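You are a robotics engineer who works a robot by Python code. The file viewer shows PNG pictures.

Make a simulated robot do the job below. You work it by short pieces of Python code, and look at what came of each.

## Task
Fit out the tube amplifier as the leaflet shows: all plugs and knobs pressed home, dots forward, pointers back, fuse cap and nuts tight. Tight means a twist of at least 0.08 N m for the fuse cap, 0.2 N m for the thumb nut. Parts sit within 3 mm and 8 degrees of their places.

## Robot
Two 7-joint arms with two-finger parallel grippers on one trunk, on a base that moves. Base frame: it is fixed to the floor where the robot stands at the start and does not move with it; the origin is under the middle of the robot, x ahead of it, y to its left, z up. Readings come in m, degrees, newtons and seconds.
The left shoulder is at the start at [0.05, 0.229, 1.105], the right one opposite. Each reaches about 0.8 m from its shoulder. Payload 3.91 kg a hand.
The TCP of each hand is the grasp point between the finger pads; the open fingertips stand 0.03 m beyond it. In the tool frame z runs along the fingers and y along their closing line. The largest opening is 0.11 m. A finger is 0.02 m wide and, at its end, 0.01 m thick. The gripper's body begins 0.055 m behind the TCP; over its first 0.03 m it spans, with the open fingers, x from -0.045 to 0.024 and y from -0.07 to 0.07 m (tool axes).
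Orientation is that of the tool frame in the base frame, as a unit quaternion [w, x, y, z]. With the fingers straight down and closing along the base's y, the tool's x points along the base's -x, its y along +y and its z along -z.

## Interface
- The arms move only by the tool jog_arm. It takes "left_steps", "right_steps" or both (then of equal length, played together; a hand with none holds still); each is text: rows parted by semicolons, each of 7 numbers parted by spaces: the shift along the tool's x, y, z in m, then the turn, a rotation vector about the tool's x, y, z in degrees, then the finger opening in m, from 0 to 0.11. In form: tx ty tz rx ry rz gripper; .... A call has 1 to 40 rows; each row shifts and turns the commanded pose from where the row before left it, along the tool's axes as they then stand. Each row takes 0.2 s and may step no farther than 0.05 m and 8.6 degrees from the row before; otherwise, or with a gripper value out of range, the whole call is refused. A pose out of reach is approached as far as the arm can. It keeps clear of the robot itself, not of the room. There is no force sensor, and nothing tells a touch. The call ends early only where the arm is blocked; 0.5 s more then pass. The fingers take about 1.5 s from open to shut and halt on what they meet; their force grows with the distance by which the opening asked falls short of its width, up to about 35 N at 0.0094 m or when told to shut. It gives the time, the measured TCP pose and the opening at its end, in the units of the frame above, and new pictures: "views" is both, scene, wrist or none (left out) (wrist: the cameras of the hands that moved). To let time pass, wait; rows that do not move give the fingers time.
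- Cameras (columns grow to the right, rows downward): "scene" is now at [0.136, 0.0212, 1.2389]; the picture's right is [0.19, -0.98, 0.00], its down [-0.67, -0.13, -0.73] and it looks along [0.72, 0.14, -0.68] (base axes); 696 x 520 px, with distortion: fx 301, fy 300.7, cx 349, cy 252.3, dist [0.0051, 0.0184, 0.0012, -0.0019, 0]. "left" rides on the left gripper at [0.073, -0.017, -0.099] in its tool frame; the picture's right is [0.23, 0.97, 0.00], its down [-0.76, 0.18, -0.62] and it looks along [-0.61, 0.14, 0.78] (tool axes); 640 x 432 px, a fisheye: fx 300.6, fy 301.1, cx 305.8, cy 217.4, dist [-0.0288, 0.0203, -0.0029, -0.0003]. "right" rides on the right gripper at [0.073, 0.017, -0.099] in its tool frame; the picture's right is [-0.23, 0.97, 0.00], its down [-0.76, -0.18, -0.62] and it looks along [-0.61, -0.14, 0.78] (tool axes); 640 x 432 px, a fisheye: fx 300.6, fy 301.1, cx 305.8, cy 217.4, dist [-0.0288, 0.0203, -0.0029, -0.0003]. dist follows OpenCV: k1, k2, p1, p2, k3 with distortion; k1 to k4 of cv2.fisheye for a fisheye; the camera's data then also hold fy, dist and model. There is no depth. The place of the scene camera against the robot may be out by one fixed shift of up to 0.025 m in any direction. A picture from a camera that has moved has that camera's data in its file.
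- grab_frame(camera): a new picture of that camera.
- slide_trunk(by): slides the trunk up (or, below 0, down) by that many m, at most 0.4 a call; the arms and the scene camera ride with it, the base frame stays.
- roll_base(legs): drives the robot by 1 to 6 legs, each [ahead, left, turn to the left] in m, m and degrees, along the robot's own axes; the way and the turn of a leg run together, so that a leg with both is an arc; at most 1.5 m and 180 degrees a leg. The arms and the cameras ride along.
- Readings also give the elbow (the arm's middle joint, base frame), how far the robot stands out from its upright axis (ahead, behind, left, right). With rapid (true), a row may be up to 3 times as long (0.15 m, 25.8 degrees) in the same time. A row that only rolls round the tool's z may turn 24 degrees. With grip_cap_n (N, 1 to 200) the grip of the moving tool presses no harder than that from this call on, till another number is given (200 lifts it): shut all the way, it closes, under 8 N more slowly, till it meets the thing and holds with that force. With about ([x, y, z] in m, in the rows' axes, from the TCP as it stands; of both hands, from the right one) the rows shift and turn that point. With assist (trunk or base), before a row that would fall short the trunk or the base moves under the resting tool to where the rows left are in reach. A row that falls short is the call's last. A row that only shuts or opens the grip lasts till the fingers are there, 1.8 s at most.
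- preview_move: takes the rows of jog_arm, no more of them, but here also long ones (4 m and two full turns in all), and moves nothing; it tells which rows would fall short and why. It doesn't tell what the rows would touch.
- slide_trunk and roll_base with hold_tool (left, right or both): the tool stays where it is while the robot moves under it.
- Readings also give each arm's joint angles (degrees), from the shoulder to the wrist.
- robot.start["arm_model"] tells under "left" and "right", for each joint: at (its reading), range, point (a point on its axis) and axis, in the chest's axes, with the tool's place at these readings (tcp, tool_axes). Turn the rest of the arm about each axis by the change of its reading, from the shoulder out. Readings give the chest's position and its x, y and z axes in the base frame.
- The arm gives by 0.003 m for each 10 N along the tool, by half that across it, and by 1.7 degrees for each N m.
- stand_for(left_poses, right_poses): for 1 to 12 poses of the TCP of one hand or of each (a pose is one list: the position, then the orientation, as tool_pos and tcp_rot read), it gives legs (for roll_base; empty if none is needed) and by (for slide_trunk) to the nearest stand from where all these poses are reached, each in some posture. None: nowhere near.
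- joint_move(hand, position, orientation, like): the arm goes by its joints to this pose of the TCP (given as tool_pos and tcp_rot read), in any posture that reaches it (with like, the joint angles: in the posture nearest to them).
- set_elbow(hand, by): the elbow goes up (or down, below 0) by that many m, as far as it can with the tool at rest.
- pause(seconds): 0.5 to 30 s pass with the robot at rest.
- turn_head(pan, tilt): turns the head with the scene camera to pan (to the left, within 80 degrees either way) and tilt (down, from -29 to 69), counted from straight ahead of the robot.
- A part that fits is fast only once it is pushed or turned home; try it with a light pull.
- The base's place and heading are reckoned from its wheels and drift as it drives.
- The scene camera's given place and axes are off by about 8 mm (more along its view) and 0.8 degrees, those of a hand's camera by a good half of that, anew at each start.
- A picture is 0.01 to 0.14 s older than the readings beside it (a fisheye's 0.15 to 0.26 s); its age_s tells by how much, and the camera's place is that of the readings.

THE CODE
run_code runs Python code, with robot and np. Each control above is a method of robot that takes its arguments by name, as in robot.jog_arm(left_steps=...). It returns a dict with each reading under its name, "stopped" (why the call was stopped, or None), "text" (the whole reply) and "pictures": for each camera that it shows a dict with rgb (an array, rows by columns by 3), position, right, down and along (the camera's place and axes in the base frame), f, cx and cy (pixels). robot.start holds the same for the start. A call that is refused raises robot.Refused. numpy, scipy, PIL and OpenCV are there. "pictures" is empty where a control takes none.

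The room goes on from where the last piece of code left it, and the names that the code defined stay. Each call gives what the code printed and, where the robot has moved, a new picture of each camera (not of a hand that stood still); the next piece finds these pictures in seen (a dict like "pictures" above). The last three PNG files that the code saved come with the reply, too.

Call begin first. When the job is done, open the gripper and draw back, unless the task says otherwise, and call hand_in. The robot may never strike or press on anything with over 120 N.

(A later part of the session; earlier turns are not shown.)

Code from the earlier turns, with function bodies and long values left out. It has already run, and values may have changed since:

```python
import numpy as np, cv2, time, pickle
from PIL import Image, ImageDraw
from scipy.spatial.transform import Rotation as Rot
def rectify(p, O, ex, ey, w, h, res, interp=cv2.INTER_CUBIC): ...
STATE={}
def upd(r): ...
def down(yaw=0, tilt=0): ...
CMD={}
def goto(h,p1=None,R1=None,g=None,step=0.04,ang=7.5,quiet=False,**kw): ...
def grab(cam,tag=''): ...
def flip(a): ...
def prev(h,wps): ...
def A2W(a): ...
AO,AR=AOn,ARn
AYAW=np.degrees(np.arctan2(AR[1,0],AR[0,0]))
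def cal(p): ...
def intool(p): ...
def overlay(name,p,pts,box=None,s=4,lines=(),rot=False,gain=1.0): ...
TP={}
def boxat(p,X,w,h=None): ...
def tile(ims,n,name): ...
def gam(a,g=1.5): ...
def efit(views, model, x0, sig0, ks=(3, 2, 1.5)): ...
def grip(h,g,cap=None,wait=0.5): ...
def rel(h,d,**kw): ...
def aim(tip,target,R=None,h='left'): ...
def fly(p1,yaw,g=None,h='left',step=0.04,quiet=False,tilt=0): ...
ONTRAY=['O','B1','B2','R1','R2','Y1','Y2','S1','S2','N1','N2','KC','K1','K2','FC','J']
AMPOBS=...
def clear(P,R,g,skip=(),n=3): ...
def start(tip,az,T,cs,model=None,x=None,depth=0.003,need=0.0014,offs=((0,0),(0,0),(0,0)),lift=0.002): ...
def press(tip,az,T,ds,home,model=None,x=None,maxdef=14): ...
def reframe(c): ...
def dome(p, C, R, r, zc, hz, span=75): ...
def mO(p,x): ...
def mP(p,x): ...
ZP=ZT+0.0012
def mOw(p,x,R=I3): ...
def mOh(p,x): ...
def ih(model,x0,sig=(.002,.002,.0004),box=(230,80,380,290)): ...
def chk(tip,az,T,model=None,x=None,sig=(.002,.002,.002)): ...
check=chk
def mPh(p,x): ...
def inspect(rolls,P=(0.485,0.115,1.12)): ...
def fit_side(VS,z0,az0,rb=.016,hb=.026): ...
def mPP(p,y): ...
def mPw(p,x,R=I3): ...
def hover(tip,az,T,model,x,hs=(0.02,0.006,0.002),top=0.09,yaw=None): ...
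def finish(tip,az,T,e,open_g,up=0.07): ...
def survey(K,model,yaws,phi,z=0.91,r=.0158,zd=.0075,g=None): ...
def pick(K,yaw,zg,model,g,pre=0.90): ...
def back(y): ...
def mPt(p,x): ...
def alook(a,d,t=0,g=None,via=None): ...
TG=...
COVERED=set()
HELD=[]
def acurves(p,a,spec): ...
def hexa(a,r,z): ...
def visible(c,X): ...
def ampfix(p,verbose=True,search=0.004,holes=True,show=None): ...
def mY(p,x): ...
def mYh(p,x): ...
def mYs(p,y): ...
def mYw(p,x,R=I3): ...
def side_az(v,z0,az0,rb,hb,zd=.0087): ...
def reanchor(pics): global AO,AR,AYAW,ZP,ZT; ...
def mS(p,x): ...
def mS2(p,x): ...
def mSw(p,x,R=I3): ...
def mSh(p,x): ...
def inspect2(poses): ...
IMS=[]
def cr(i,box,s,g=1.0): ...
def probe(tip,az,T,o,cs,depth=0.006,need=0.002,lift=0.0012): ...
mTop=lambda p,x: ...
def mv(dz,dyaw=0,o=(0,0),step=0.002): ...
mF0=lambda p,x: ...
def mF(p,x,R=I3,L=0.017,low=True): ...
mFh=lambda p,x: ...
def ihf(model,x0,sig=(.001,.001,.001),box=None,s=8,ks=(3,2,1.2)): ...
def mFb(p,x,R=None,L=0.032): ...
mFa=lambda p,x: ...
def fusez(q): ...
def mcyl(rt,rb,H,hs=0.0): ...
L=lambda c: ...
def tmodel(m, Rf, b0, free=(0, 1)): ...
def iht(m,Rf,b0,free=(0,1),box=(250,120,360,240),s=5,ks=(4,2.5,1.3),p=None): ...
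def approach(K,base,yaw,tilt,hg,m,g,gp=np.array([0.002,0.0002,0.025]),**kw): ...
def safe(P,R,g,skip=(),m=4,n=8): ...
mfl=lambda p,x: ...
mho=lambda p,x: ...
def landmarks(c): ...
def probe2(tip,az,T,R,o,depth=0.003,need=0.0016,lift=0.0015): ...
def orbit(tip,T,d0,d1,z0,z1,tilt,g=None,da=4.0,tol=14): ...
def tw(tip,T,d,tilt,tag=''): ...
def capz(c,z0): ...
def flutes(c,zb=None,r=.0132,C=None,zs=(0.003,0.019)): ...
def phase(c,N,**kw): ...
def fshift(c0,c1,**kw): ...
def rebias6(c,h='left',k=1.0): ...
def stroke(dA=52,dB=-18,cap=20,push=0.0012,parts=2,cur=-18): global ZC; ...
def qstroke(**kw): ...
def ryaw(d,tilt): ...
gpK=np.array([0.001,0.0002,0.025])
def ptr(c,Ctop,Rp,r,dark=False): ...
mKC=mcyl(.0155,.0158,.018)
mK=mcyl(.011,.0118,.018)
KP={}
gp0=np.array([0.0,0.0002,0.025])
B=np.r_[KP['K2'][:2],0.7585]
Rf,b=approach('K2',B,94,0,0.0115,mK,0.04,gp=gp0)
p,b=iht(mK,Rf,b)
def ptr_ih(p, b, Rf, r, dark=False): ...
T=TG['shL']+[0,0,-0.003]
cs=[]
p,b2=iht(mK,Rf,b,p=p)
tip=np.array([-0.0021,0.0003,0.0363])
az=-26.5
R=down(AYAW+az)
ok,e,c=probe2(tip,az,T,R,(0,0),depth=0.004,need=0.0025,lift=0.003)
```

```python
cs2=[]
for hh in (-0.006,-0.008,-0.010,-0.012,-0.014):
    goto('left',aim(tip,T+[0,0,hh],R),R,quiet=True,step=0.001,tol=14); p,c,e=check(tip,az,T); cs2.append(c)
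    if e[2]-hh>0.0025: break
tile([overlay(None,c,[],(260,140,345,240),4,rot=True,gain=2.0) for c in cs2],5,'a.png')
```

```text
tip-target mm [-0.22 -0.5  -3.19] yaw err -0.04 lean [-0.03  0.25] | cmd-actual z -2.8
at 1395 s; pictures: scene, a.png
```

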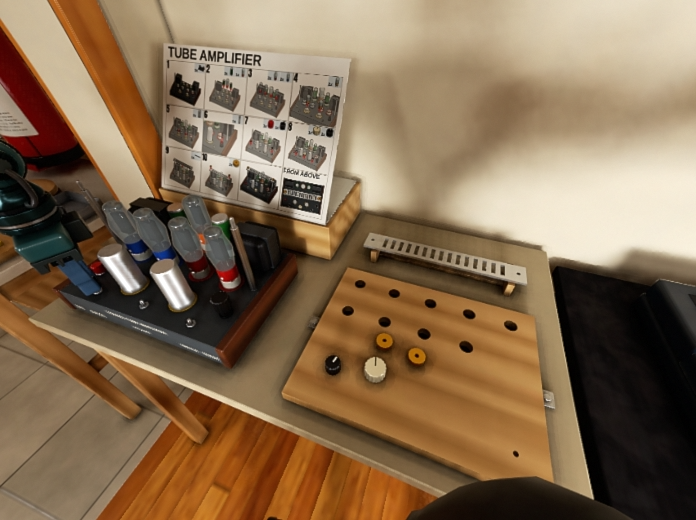

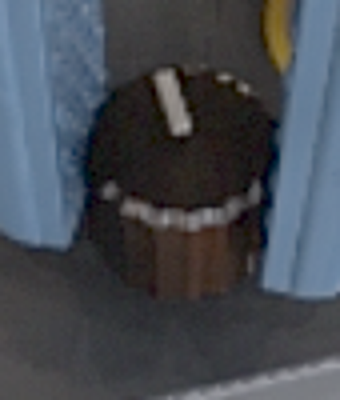

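```python
rel('left',[0,0,0.008],quiet=True,step=0.002,tol=14)
ok,e,c=probe2(tip,az,T,R,(1.5,-0.2),depth=0.0055,need=0.004,lift=0.0015); print(ok)
```

```text
tip-target mm [ 0.71 -1.11  0.76] yaw err -0.04 lean [0.08 0.3 ] | cmd-actual z 0.7
tip-target mm [ 1.07 -0.61 -4.51] yaw err -0.12 lean [-0.23  0.19] | cmd-actual z -1.0
  => at [ 1.07 -0.61 -4.51] dlean [-0.3  -0.11]
True
at 1399 s; pictures: scene
```

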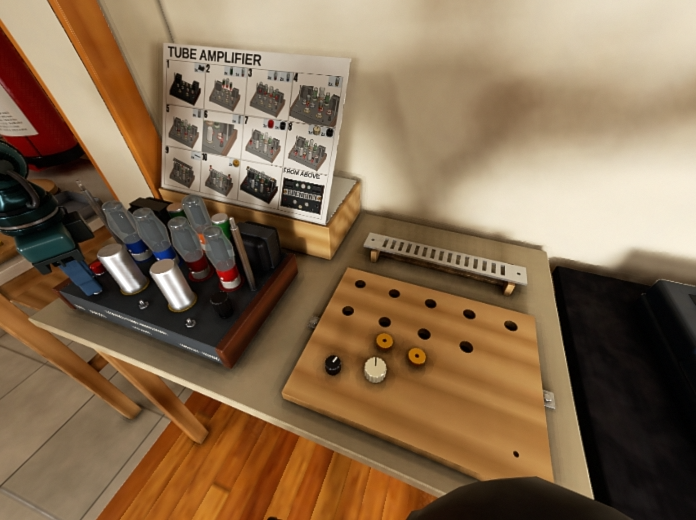

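```python
o=np.array([2.2,-0.1,0])/1000; cs2=[]
for hh in (-0.0065,-0.009,-0.011,-0.013,-0.015,-0.017):
    goto('left',aim(tip,T+o+[0,0,hh],R),R,quiet=True,step=0.001,tol=14); p,c,e=check(tip,az,T); cs2.append(c)
    if e[2]-hh>0.0025: break
tile([overlay(None,c,[],(260,140,345,240),4,rot=True,gain=2.0) for c in cs2],6,'a.png')
```

```text
tip-target mm [ 1.6  -0.86 -7.58] yaw err -0.07 lean [ 0.09 -0.04] | cmd-actual z 1.1
tip-target mm [ 1.56 -0.61 -8.96] yaw err -0.03 lean [ 0.03 -0.02] | cmd-actual z -0.0
tip-target mm [  1.4   -0.48 -11.06] yaw err -0.00 lean [0.03 0.11] | cmd-actual z 0.1
tip-target mm [  1.63  -0.37 -13.19] yaw err -0.03 lean [-0.11 -0.1 ] | cmd-actual z 0.2
tip-target mm [  1.65  -0.41 -13.32] yaw err -0.02 lean [-0.05  0.01] | cmd-actual z -1.7
tip-target mm [  1.75  -0.34 -13.35] yaw err -0.04 lean [-0.09 -0.13] | cmd-actual z -3.6
at 1406 s; pictures: scene, left
```

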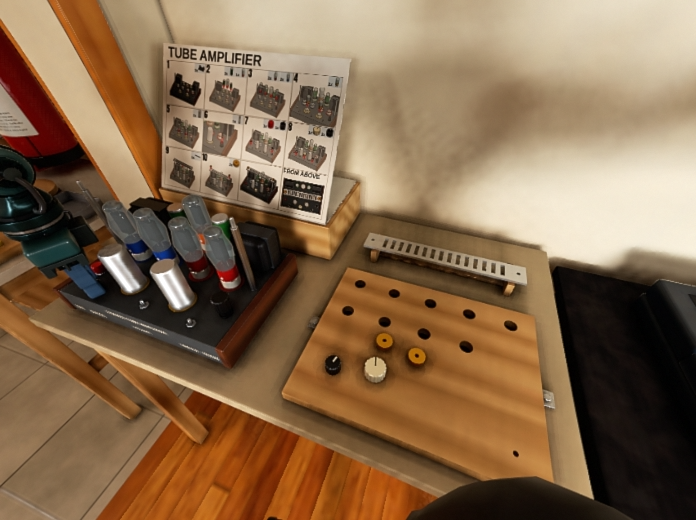

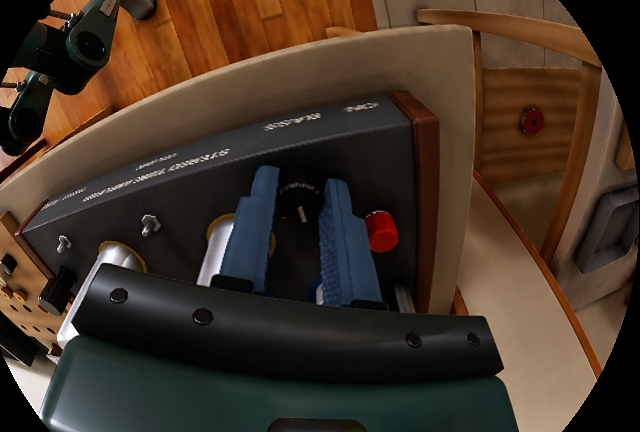

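```python
def kptr(c,n,r,dark=False,zt=0.0045):
    return ptr(c,A2W(TG[n]+[0,0,zt]),AR,r,dark)
print('pointer',kptr(c,'shL',.011))
def seat(tip,az,T,R,e,over=(0.006,0.0085),pull=0.002,bias=(0,0)):
    z=e[2]; o=np.r_[e[:2]+np.array(bias)/1000,0]
    for d in over:
        goto('left',aim(tip,T+o+[0,0,z-d],R),R,quiet=True,step=0.001,tol=16); p,c,e=check(tip,az,T)
    z=e[2]; o=np.r_[e[:2],0]
    goto('left',aim(tip,T+o+[0,0,z-0.001],R),R,quiet=True,step=0.002,tol=16); p,c,e=check(tip,az,T); z=e[2]; o=np.r_[e[:2],0]
    goto('left',aim(tip,T+o+[0,0,z+pull],R),R,quiet=True,step=0.002,tol=16); p,c,e2=check(tip,az,T); print('PULL moved %.2f'%((e2[2]-z)*1000))
    goto('left',aim(tip,T+o+[0,0,z-0.0005],R),R,quiet=True,step=0.002,tol=16)
    return e2[2]-z<0.0006,e,c
ok,e,c=seat(tip,az,T,R,e,bias=(0.4,0.2)); print(ok,'pointer',kptr(c,'shL',.011))
```

```text
pointer (1.3, 0.3)
tip-target mm [  1.64  -0.05 -13.26] yaw err -0.03 lean [-0.16 -0.08] | cmd-actual z -6.1
tip-target mm [  1.89  -0.34 -13.58] yaw err -0.05 lean [-0.37 -0.2 ] | cmd-actual z -8.3
tip-target mm [  1.81  -0.35 -13.51] yaw err -0.08 lean [-0.23 -0.05] | cmd-actual z -1.1
tip-target mm [  1.56  -0.35 -13.42] yaw err -0.11 lean [-0.06  0.04] | cmd-actual z 1.9
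PULL moved 0.09
True pointer (1.8, 1.1)
at 1412 s; pictures: scene
```

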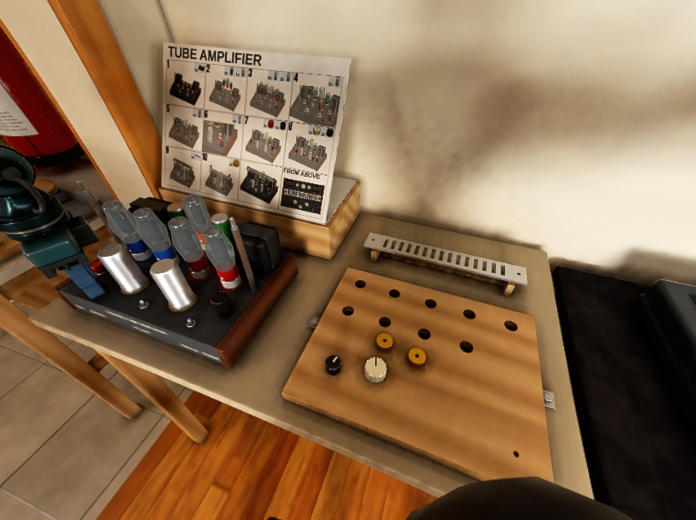

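```python
grip('left',0.031,wait=1.0); HELD.clear(); AMPOBS['kL']=(TG['shL'][:2],[(.012,-.016,.0045)])
rel('left',[0,0,0.03],quiet=True,step=0.008); p,c,e=check(tip,az,T)
def kz(c,n,m,z0=-.0135): return efit([c],lambda p,x:m(p,A2W(TG[n]+[0,0,x[0]]),AR),[z0],[.002],ks=(3,2,1.2))[0][0]*1000
print('base z',kz(c,'shL',mK),kptr(c,'shL',.011))
im=overlay(None,c,[],boxat(c,A2W(TG['shL']),100),5,rot=True,gain=2,lines=mK(c,A2W(TG['shL']+[0,0,-.0135]),AR))
rel('left',[-0.01,0,0.08],quiet=True,step=0.02); rel('left',[0,0,1.05-CMD['left'][0][2]],quiet=True)
fly([0.56,0.35,1.05],200,quiet=True); fly([0.56,0.15,1.03],60,quiet=True); fly([0.56,0.06,0.92],5,g=0.042,quiet=True)
IMS.clear(); IMS.append(im); TP['KC'][:2]=KP['KC'][:2]; TP['K1'][:2]=KP['K1'][:2]
R=down(5.5,17); B=np.r_[KP['KC'][:2],ZP]; cl=clear(B+[0,0,.0115]-R@gpK,R,0.042,skip=['KC']); print(cl); assert cl[0][0]>3
Rf,b=approach('KC',B,5.5,17,0.0115,mKC,0.042,gp=gpK,box=(240,110,370,250),s=4,ks=(7,4,2.5,1.3))
tile(IMS,4,'a.png')
```

```text
gap 0.0305
tip-target mm [ 2.21 -1.65 15.5 ] yaw err -0.11 lean [0.   0.05] | cmd-actual z 0.5
base z -13.434964384427369 (2.9, 1.1)
[(np.float64(5.3), 'finger', 'tray'), (np.float64(13.4), 'finger', 'K1'), (np.float64(19.5), 'finger', 'N2')]
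[(np.float64(5.3), 'finger', 'tray'), (np.float64(13.4), 'finger', 'K1'), (np.float64(19.5), 'finger', 'N2')]
in hand [ 1.5   1.87 36.86] shift [-2.99  1.67] 0.28 46 gap 0.0414
in hand [ 5.8  -0.18 35.78] shift [ 1.44 -0.38] 0.3 45 gap 0.0414
in hand [ 4.26 -0.04 36.22] shift [-0.17 -0.24] 0.38 47 gap 0.0414
at 1434 s; pictures: scene, left
```

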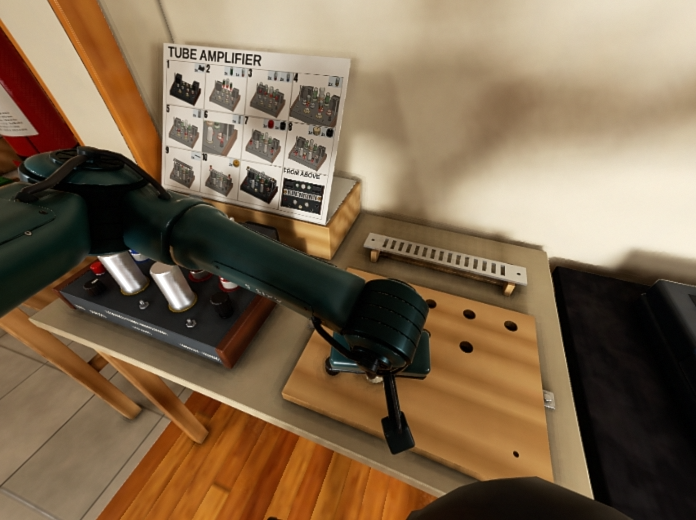

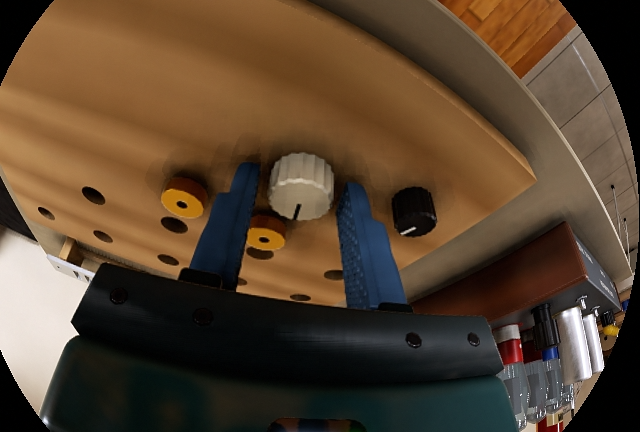

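```python
kw=dict(box=(240,110,370,250),s=4); im0=IMS[0]; IMS.clear(); IMS.append(im0)
grip('left',0.0,cap=35,wait=1.3); p,b=iht(mKC,Rf,b,**kw)
rel('left',[0,0,0.03],step=0.005,quiet=True); p,b=iht(mKC,Rf,b,**kw); ONTRAY.remove('KC')
_,b3=iht(mKC,Rf,b,free=(0,1,2),p=p,**kw); pa=ptr_ih(p,b,Rf,.0155,True); print(pa)
rel('left',[0,0,0.2],step=0.03,quiet=True)
az=-np.mean(pa); assert abs(az)<5; R=down(AYAW+az,17); tip=b.copy(); T=TG['shM']+[0,0,-0.003]; HELD[:]=[([-.018,-.016,.012],[.021,.016,.042])]; cs=[]
goto('left',A2W([-0.10,-0.13,0.2]),down(AYAW+az,8),quiet=True,step=0.03)
for hh in (0.11,0.03,0.008):
    P=aim(tip,T+[0,0,hh],R); print(safe(P,R,0.032)); goto('left',P,R,quiet=True,step=0.02 if hh>0.05 else 0.01)
    p,c,e=check(tip,az,T); cs.append(c); print(c['n'],c['rms'],p['q']); rebias6(c,k=0.8 if hh>0.05 else 0.5)
p,b2=iht(mKC,Rf,b,p=p,**kw); print(ptr_ih(p,b,Rf,.0155,True))
tile(IMS,5,'a.png')
```

```text
gap 0.031
in hand [ 4.26  0.13 36.22] shift [0.   0.16] 0.44 52 gap 0.031
in hand [ 4.33  0.48 36.2 ] shift [0.08 0.35] 0.42 51 gap 0.031
in hand [ 3.74  0.3  37.21] shift [-0.86 -0.17 -0.8 ] 0.41 51 gap 0.031
(-2.0, 0.9)
(np.float64(52.8), 'finger', 'yR')
tip-target mm [  0.11  -0.78 109.8 ] yaw err -0.04 lean [-16.69  -0.31] | cmd-actual z 0.2
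236 0.16504862917595498 [84.0, 94.5, -77.3, 120.4, -91.3, 79.6, -162.5]
(np.float64(10.3), 'finger', 'yR')
tip-target mm [ 1.04  0.34 29.17] yaw err 0.14 lean [-16.77   0.22] | cmd-actual z 0.8
213 0.18079647628480403 [75.0, 94.4, -84.6, 119.7, -98.9, 64.8, -161.6]
(np.float64(10.1), 'finger', 'yR')
tip-target mm [ 1.26 -0.29  8.17] yaw err 0.10 lean [-16.71   0.26] | cmd-actual z -0.2
163 0.16494649899272293 [72.7, 93.5, -86.5, 119.0, -101.2, 61.2, -160.7]
in hand [ 4.45  0.51 36.16] shift [0.12 0.03] 0.35 51 gap 0.031
(-1.9, 0.8)
at 1449 s; pictures: scene, left
```

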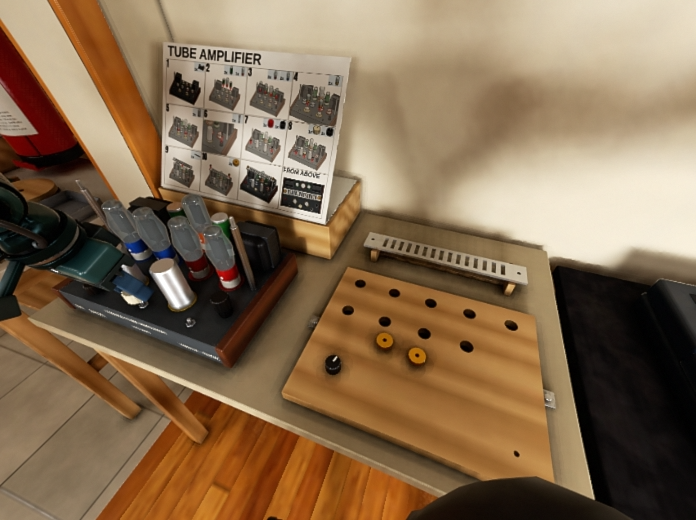

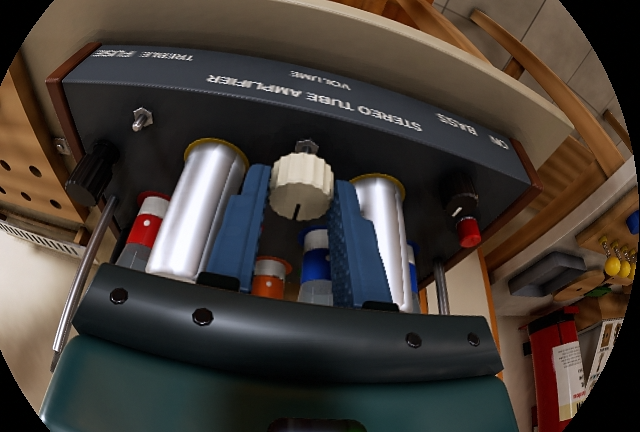

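```python
tip=b.copy(); tip[1]=0.0003; COVERED.add('shM')
def findhole(tip,az,T,R,tilt,tries=5,depth=0.0045,need=0.0036,o0=(0,0)):
    fw=np.array([np.cos(np.radians(az)),np.sin(np.radians(az))]); k=np.tan(np.radians(28.5+tilt)); want=np.array(o0,float); bias=np.zeros(2)
    jit=[(0,0),(0,0),(0.5,0.5),(-0.5,-0.5),(0.5,-0.5),(-0.5,0.5)]; zs=[]
    for i in range(tries):
        o=want+jit[i]-bias
        ok,e,c=probe2(tip,az,T,R,o,depth=depth,need=need,lift=0.003)
        if ok or e[2]+depth<0.0012: return True,e,o
        zs.append(e[2]*1000); bias=0.6*bias+0.4*(e[:2]*1000-o) if i else 0.7*(e[:2]*1000-o); want=-max(zs)*k*fw
    return False,e,o
ok,e,o=findhole(tip,az,T,R,17,tries=3); print(ok,o)
```

```text
tip-target mm [-0.32  0.19  2.68] yaw err -0.02 lean [-16.95  -0.45] | cmd-actual z 0.3
tip-target mm [ 0.63 -0.25 -3.39] yaw err -0.09 lean [-17.09  -0.45] | cmd-actual z -1.1
  => at [ 0.63 -0.25 -3.39] dlean [-0.14 -0.  ]
True [0. 0.]
at 1453 s; pictures: scene, left
```

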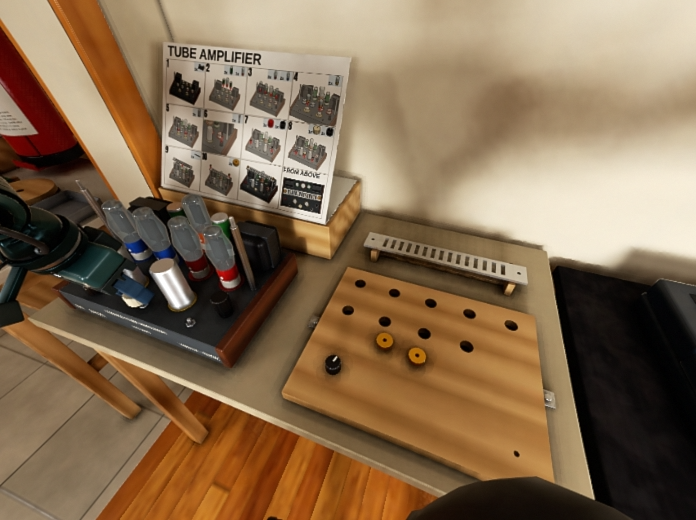

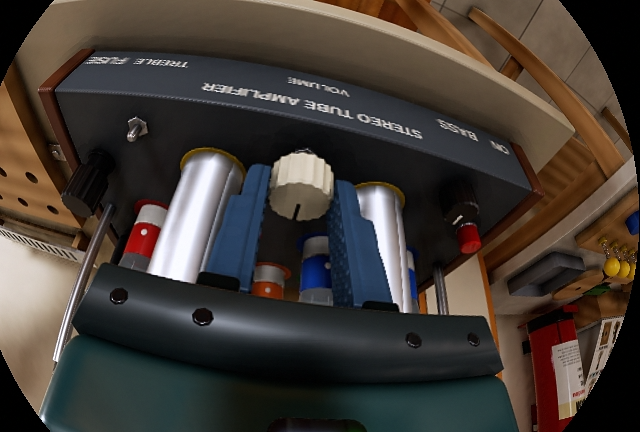

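```python
o=np.array([0.8,0,0])/1000; cs2=[]
def descend(tip,az,T,R,o,hs):
    for hh in hs:
        goto('left',aim(tip,T+o+[0,0,hh],R),R,quiet=True,step=0.001,tol=14); p,c,e=check(tip,az,T); cs2.append(c)
        if e[2]-hh>0.0025: break
    return e,c
e,c=descend(tip,az,T,R,o,(-0.006,-0.008,-0.010,-0.012,-0.014,-0.016))
print('pointer',kptr(c,'shM',.0155,True),'base',kz(c,'shM',mKC,-0.003+e[2]))
tile([overlay(None,c,[],(255,130,350,235),4,rot=True,gain=1.5) for c in cs2],6,'a.png')
```

```text
tip-target mm [ 0.65 -0.07 -5.62] yaw err -0.06 lean [-16.96  -0.52] | cmd-actual z -0.3
tip-target mm [ 1.07 -0.22 -7.98] yaw err -0.05 lean [-17.04  -0.58] | cmd-actual z 0.0
tip-target mm [  1.09  -0.12 -10.2 ] yaw err -0.06 lean [-17.01  -0.4 ] | cmd-actual z 0.2
tip-target mm [  0.6   -0.05 -11.93] yaw err -0.08 lean [-17.11  -0.41] | cmd-actual z -0.0
tip-target mm [  0.93   0.32 -11.84] yaw err -0.04 lean [-17.13  -0.27] | cmd-actual z -2.1
tip-target mm [  0.98   0.24 -11.92] yaw err -0.08 lean [-17.28  -0.28] | cmd-actual z -4.0
pointer (-0.4, 1.4) base -14.142199840348031
at 1461 s; pictures: scene, left
```

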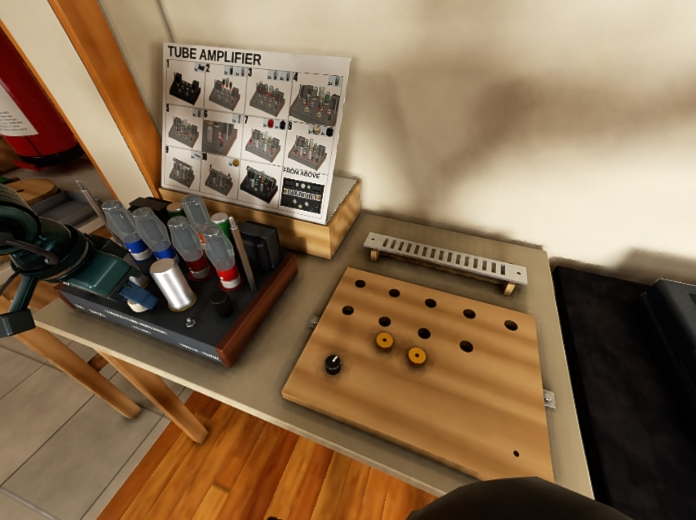

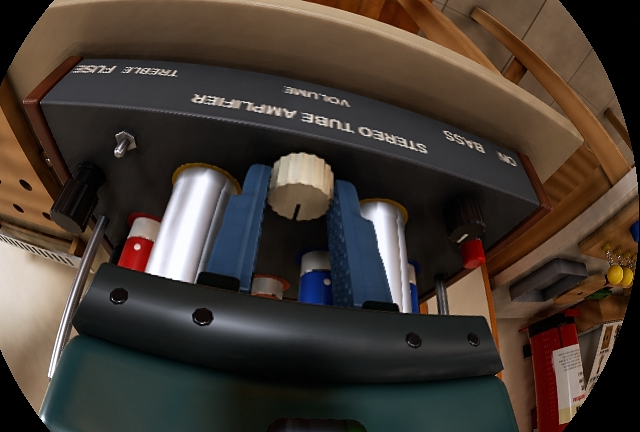

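```python
ok,e,c=seat(tip,az,T,R,e); print(ok,'pointer',kptr(c,'shM',.0155,True))
assert ok
grip('left',0.039,wait=1.0); HELD.clear(); AMPOBS['kM']=(TG['shM'][:2],[(.016,-.016,.0045)])
rel('left',[0,0,0.03],quiet=True,step=0.008); p,c,e=check(tip,az,T); print('base z',kz(c,'shM',mKC),kptr(c,'shM',.0155,True),'left knob',kz(c,'shL',mK),kptr(c,'shL',.011))
im=overlay(None,c,[],boxat(c,A2W(TG['shM']),110),5,rot=True,gain=1.5,lines=mKC(c,A2W(TG['shM']+[0,0,-.014]),AR))
rel('left',[0,0,0.09],quiet=True,step=0.02)
goto('left',A2W([-0.10,-0.13,0.2]),down(0,8),quiet=True,step=0.03); goto('left',[0.56,0.12,0.92],down(-17,15),g=0.036,quiet=True)
IMS.clear(); IMS.append(im)
R=down(-17.5,15); B=np.r_[KP['K1'][:2],ZP]+[0.001,0.0012,0]; cl=clear(B+[0,0,.0115]-R@gpK,R,0.036,skip=['K1']); assert cl[0][0]>3
Rf,b=approach('K1',B,-17.5,15,0.0115,mK,0.036,gp=gpK,ks=(8,4,2.5,1.3))
tile(IMS,4,'a.png')
```

```text
tip-target mm [  1.02   0.23 -11.9 ] yaw err -0.04 lean [-17.19  -0.23] | cmd-actual z -6.0
tip-target mm [  1.04   0.39 -11.86] yaw err -0.07 lean [-17.23  -0.26] | cmd-actual z -8.5
tip-target mm [  1.02   0.24 -11.97] yaw err -0.08 lean [-17.07  -0.27] | cmd-actual z -0.9
tip-target mm [  1.     0.38 -11.91] yaw err -0.12 lean [-16.85  -0.4 ] | cmd-actual z 2.0
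PULL moved 0.06
True pointer (1.0, 1.4)
gap 0.039
tip-target mm [ 1.19  0.15 17.29] yaw err 0.01 lean [-17.04  -0.12] | cmd-actual z 0.3
base z -14.20102298705618 (0.3, 1.2) left knob -13.847316917002512 (3.2, 0.6)
[(np.float64(5.5), 'finger', 'tray'), (np.float64(50.9), 'finger', 'N1'), (np.float64(83.5), 'body', 'tray')]
in hand [ 3.   -0.96 35.9 ] shift [-0.89 -1.16] 0.33 54 gap 0.0359
in hand [ 3.89 -0.53 36.36] shift [-0.15 -0.73] 0.33 55 gap 0.0359
in hand [ 3.81 -0.48 36.38] shift [-0.23 -0.68] 0.39 55 gap 0.0359
at 1480 s; pictures: scene, left
```

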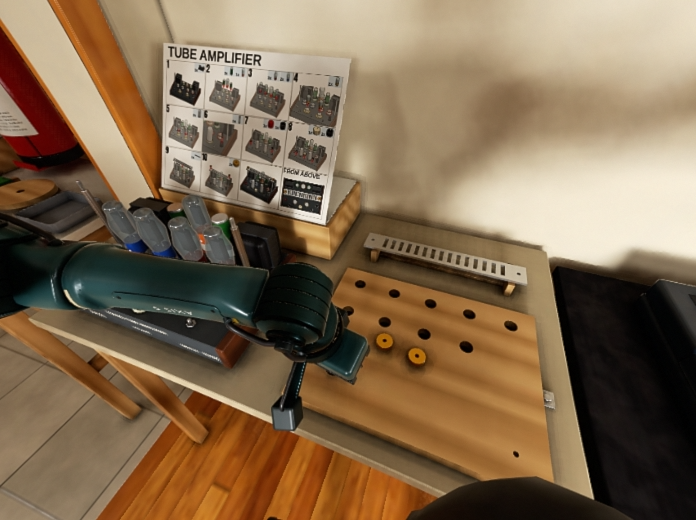

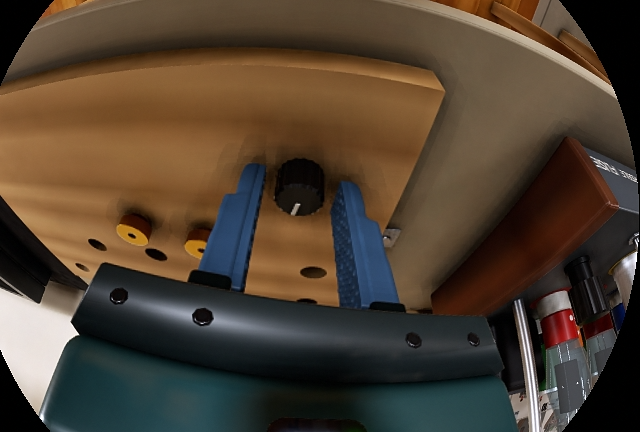

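```python
IMS.clear()
grip('left',0.0,cap=35,wait=1.3); p,b=iht(mK,Rf,b)
rel('left',[0,0,0.03],step=0.005,quiet=True); p,b=iht(mK,Rf,b); ONTRAY.remove('K1')
pa=ptr_ih(p,b,Rf,.011); print(pa)
rel('left',[0.01,0,0.11],step=0.03,quiet=True)
az=-np.mean(pa); assert abs(az-6)<6; R=down(AYAW+az,15); tip=b.copy(); T=TG['shR']+[0,0,-0.003]; HELD[:]=[([-.014,-.012,.014],[.017,.012,.041])]; cs=[]
for hh in (0.09,0.03,0.008):
    P=aim(tip,T+[0,0,hh],R); print(safe(P,R,0.024)); goto('left',P,R,quiet=True,step=0.02 if hh>0.05 else 0.01)
    p,c,e=check(tip,az,T); cs.append(c); print(c['n'],c['rms'],p['q']); rebias6(c,k=0.8 if hh>0.05 else 0.5)
p,b2=iht(mK,Rf,b,p=p); print(ptr_ih(p,b,Rf,.011))
tile(IMS,5,'a.png')
```

```text
gap 0.0227
in hand [ 3.39  0.5  36.49] shift [-0.44  0.98] 0.35 55 gap 0.0227
in hand [ 3.41  0.36 36.49] shift [ 0.02 -0.14] 0.33 54 gap 0.0227
(-7.6, -3.4)
(np.float64(35.3), 'finger', 'yR')
tip-target mm [-0.43  0.32 89.95] yaw err -0.55 lean [-15.05  -1.49] | cmd-actual z 0.1
218 0.1176600009065557 [72.0, 85.5, -67.6, 134.1, -98.7, 83.3, -135.5]
(np.float64(13.6), 'finger', 'yR')
tip-target mm [-0.52 -0.64 27.93] yaw err 0.02 lean [-15.05  -1.5 ] | cmd-actual z 2.1
161 0.14213566950082607 [63.9, 84.8, -73.3, 133.5, -109.4, 74.3, -132.9]
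(np.float64(13.6), 'finger', 'yR')
tip-target mm [-0.15 -0.39  7.34] yaw err 0.03 lean [-14.51  -1.29] | cmd-actual z 0.6
139 0.16616135043353544 [61.4, 83.9, -75.0, 132.2, -112.2, 71.8, -132.5]
in hand [ 3.58  0.37 36.44] shift [0.18 0.01] 0.29 50 gap 0.0227
(-7.4, -3.4)
at 1493 s; pictures: scene, left, a.png
```

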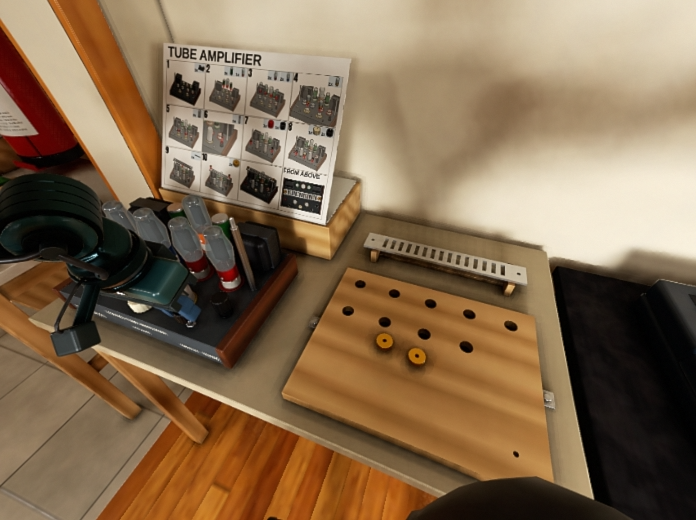

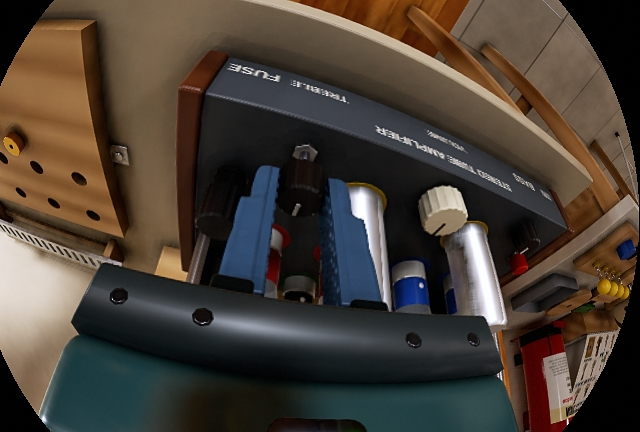

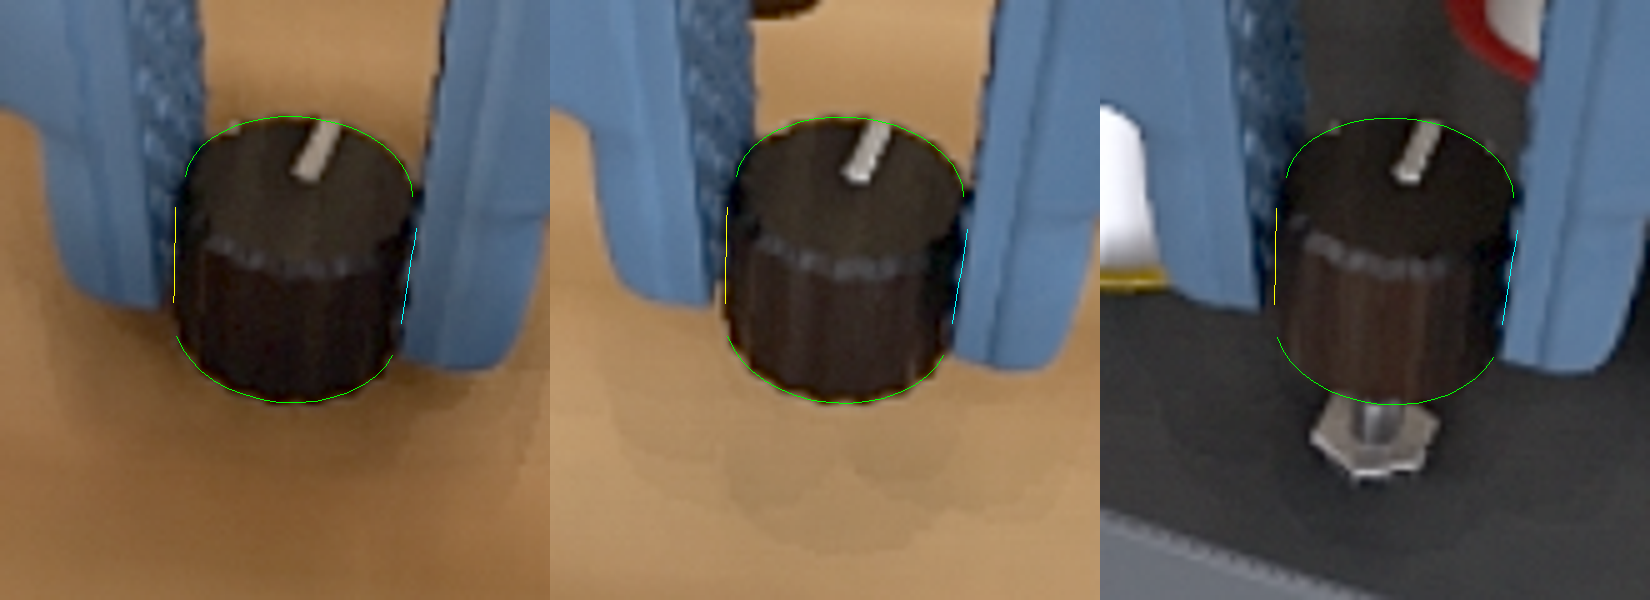

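```python
az=4.8; R=down(AYAW+az,15); tip=b.copy(); tip[1]=0.0001; COVERED.add('shR')
ok,e,o=findhole(tip,az,T,R,15,tries=3,o0=(0.9,0.1),depth=0.0055,need=0.0046); print(ok,o)
if ok:
    cs2=[]; e,c=descend(tip,az,T,R,np.r_[o/1000*0.5+e[:2]*0.5,0],(-0.0075,-0.010,-0.012,-0.014,-0.016))
    print('pointer',kptr(c,'shR',.011),'base',kz(c,'shR',mK,-0.002+e[2]))
    tile([overlay(None,c,[],(255,130,350,235),4,rot=True,gain=2) for c in cs2],6,'a.png')
```

```text
tip-target mm [1.65 0.34 2.57] yaw err -0.27 lean [-14.48  -1.05] | cmd-actual z 0.4
tip-target mm [ 2.07  0.06 -4.59] yaw err -0.26 lean [-14.51  -1.13] | cmd-actual z -0.9
  => at [ 2.07  0.06 -4.59] dlean [-0.03 -0.08]
True [0.9 0.1]
tip-target mm [ 2.29  0.2  -7.63] yaw err -0.32 lean [-14.58  -1.18] | cmd-actual z 0.1
tip-target mm [  2.18   0.11 -10.01] yaw err -0.30 lean [-14.49  -1.21] | cmd-actual z -0.0
tip-target mm [  2.4    0.18 -12.72] yaw err -0.34 lean [-14.52  -1.2 ] | cmd-actual z 0.7
tip-target mm [  2.52   0.36 -13.12] yaw err -0.28 lean [-14.66  -1.2 ] | cmd-actual z -0.9
tip-target mm [  2.45   0.32 -13.26] yaw err -0.32 lean [-14.76  -1.21] | cmd-actual z -2.7
pointer (-1.9, -0.1) base -14.150613014661527
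at 1506 s; pictures: scene, left, a.png
```

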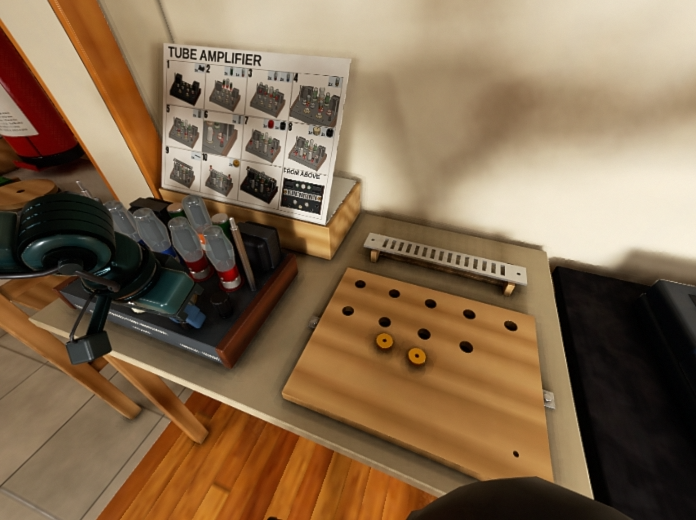

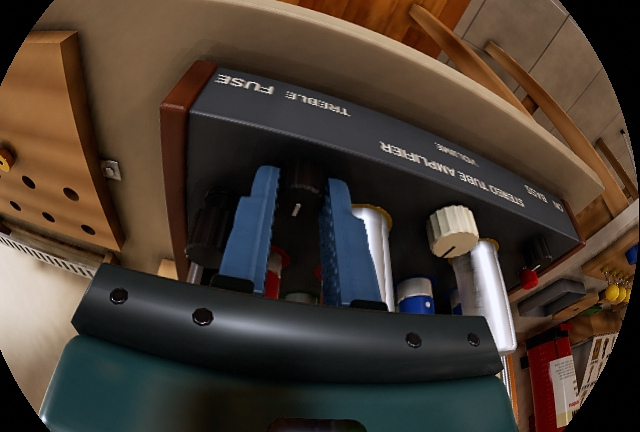

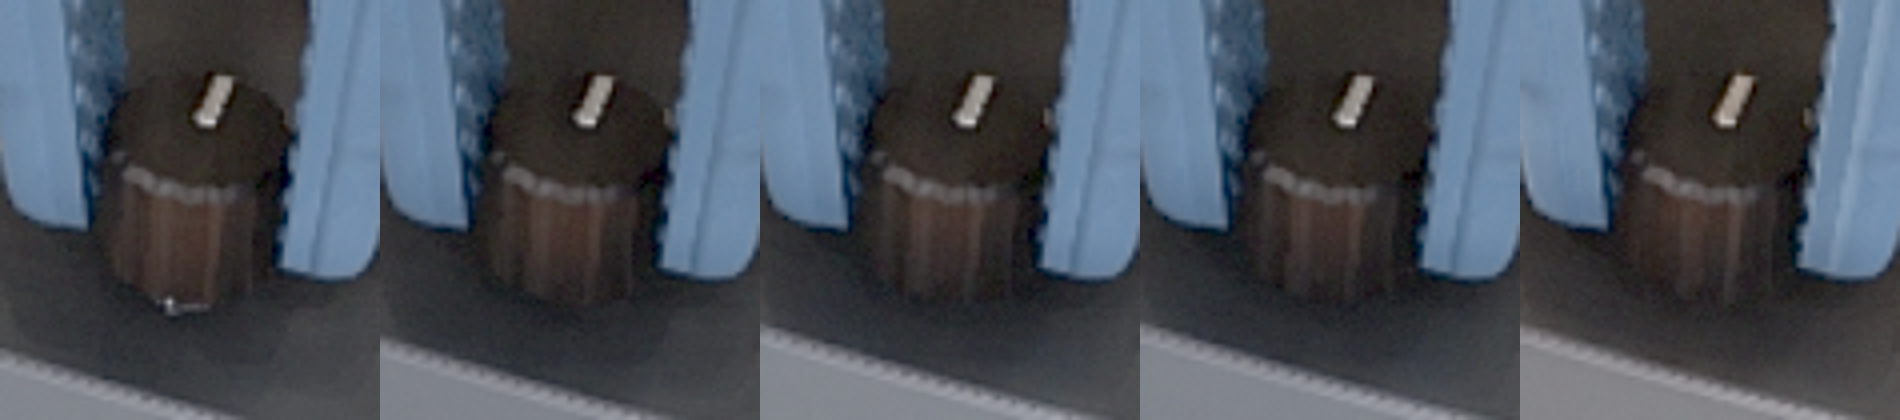

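```python
ok,e,c=seat(tip,az,T,R,e,bias=(-0.5,0)); print(ok,'pointer',kptr(c,'shR',.011))
assert ok
grip('left',0.031,wait=1.0); HELD.clear(); AMPOBS['kR']=(TG['shR'][:2],[(.012,-.016,.0045)])
rel('left',[0,0,0.03],quiet=True,step=0.008); p,c,e=check(tip,az,T); print('base z',kz(c,'shR',mK,-.014),kptr(c,'shR',.011))
rel('left',[0,0,0.08],quiet=True,step=0.02)
VS=[alook([-75,-60,150],15,0,g=0.09),alook([-75,30,160],25,0),alook([-75,100,170],25,0)]
for c in VS: print([ (n,round(kz(c,n,m,-.014),1),kptr(c,n,r,dk,zt=.004)) for n,m,r,dk in (('shL',mK,.011,False),('shM',mKC,.0155,True),('shR',mK,.011,False))])
Image.fromarray(gam(rectify(VS[1],A2W([-0.05,0,0.004]),-AR[:,1],-AR[:,0],0.36,0.16,0.00025),1.5)).save('a.png')
```

```text
tip-target mm [  2.59   0.39 -13.15] yaw err -0.27 lean [-14.8   -1.22] | cmd-actual z -6.1
tip-target mm [  2.66   0.51 -13.18] yaw err -0.23 lean [-14.94  -1.27] | cmd-actual z -8.6
tip-target mm [  2.39   0.46 -13.21] yaw err -0.20 lean [-14.51  -1.31] | cmd-actual z -1.0
tip-target mm [  2.5    0.58 -13.37] yaw err -0.15 lean [-14.42  -1.4 ] | cmd-actual z 2.1
PULL moved -0.16
True pointer (-1.7, -0.1)
gap 0.0304
tip-target mm [ 2.76  0.37 16.2 ] yaw err -0.15 lean [-14.49  -1.45] | cmd-actual z 0.1
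base z -13.636184681822712 (-2.5, -1.5)
used [] 243 med 0.17 dx [-0.5 -0.5 -2. ] [ 0.11 -0.04  0.1 ]
used [] 275 med 0.17 dx [-0.3  0.4  0.2] [ 0.04 -0.02  0.09]
used [] 277 med 0.17 dx [0.6 0.7 0.4] [-0.09  0.17  0.04]
[('shL', np.float64(-13.9), (6.7, 2.7)), ('shM', np.float64(-14.2), (1.9, 1.7)), ('shR', np.float64(-16.1), (-3.4, 0.4))]
[('shL', np.float64(-12.7), (4.9, 1.9)), ('shM', np.float64(-14.6), (1.5, 1.4)), ('shR', np.float64(-15.5), (-4.0, -0.6))]
numpy/_core/fromnumeric.py:3860: RuntimeWarning: Mean of empty slice.
  return _methods._mean(a, axis=axis, dtype=dtype,
numpy/_core/_methods.py:144: RuntimeWarning: invalid value encountered in scalar divide
  ret = ret.dtype.type(ret / rcount)
[('shL', np.float64(-10.2), (3.9, 0.6)), ('shM', np.float64(-14.0), (0.9, 1.2)), ('shR', np.float64(-14.0), (0.0, 0.0))]
at 1522 s; pictures: scene, left, a.png
```

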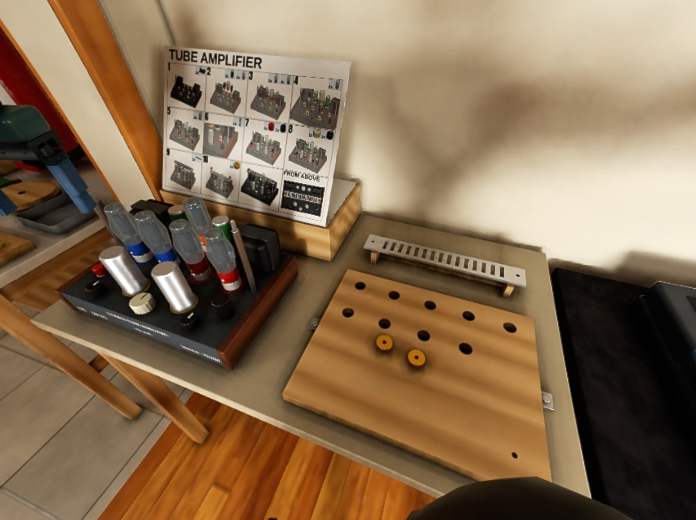

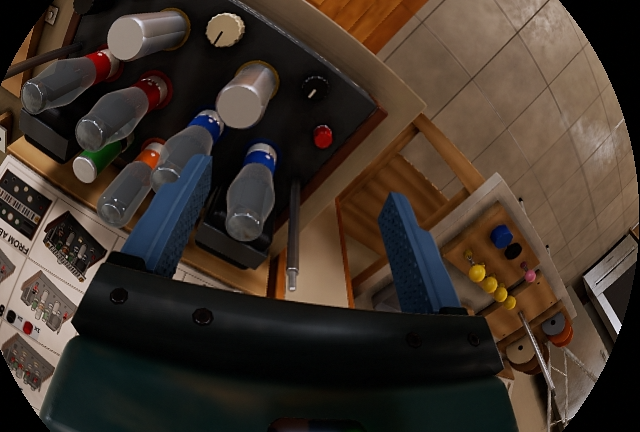

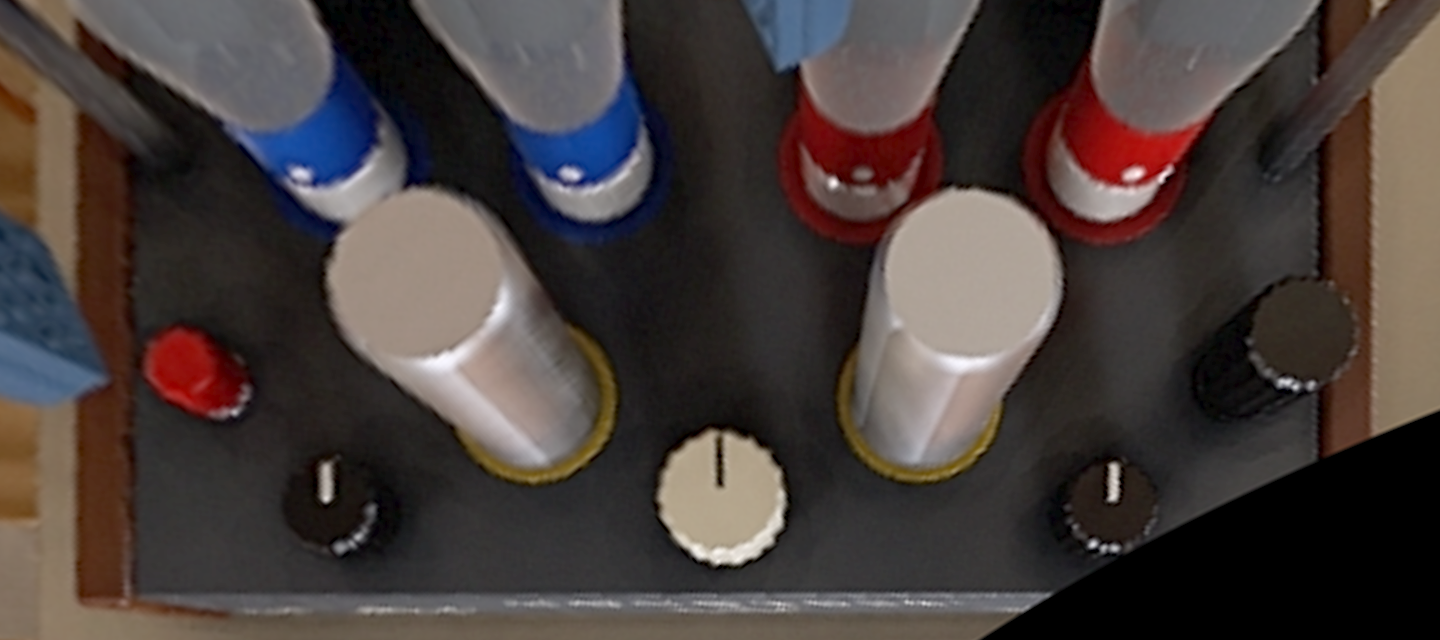

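```python
def q7(P,R):
    q=Rot.from_matrix(R).as_quat(); return [float(v) for v in list(P)+[q[3],q[0],q[1],q[2]]]
ps=[q7([0.84,-0.055,0.795],down(80)),q7([0.84,-0.055,0.88],down(80)),q7(A2W([0,0,0.145]),down(80)),q7(A2W([0,0,0.22]),down(80))]
r=robot.stand_for(left_poses=ps); print(r['text'][:600])
rel('left',[0,0,1.05-CMD['left'][0][2]],quiet=True); fly([0.58,0.25,1.05],5,quiet=True)
prev('left',[([0.70,0.05,0.95],down(0)),([0.76,0.02,0.90],down(-10,20))])
prev('left',[([0.70,0.05,0.95],down(0)),([0.78,-0.05,0.88],down(-10,20))])
prev('left',[([0.70,0.05,0.95],down(0)),([0.78,-0.15,0.88],down(-20,25))])
```

```text
legs: [[0.0, 0.075, 0.0], [0.0, 0.0, -60.0]]
by: -0.1
every row is in reach
every row is in reach
every row is in reach
at 1526 s; pictures: scene, left
```

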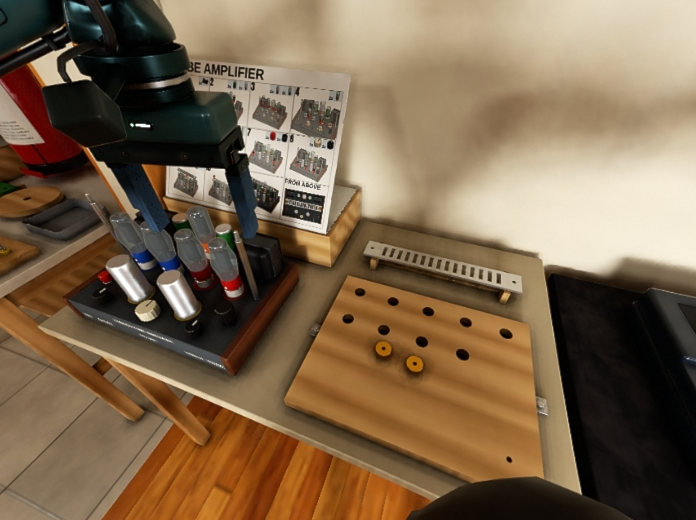

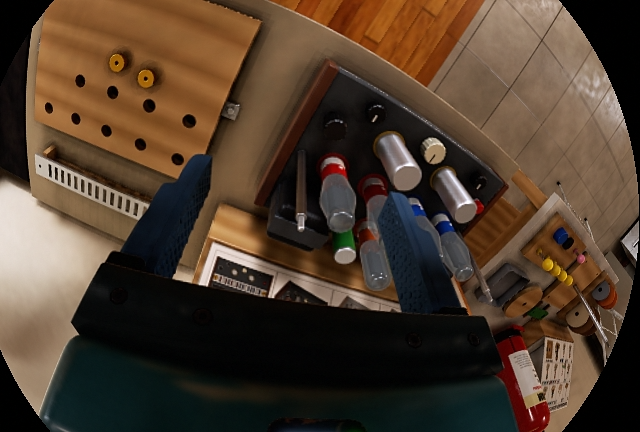

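```python
goto('left',[0.68,0.08,0.97],down(0),g=0.11,quiet=True)
VG=[]
for P,yw,t in (([0.79,0.07,0.87],-10,15),([0.78,-0.05,0.88],-10,20),([0.78,-0.15,0.87],-20,25),([0.74,-0.03,0.83],-10,40)):
    R=down(yw,t); goto('left',P,R,quiet=True,step=0.025); upd(robot.pause(seconds=0.6)); VG.append(cal(grab('left'))); print(STATE['left_joint angles'])
tile([cv2.resize(gam(flip(c['rgb'])[110:],1.2),None,fx=1.5,fy=1.5,interpolation=cv2.INTER_CUBIC) for c in VG],2,'a.png')
```

```text
[77.4, 16.0, -83.0, 72.7, -113.6, 79.6, -133.0]
[79.8, -1.3, -85.3, 63.0, -117.8, 78.4, -124.2]
[80.1, -18.7, -87.0, 42.8, -118.4, 69.3, -135.0]
[75.3, 9.4, -96.5, 89.8, -144.5, 72.2, -98.2]
at 1537 s; pictures: scene, left, a.png
```

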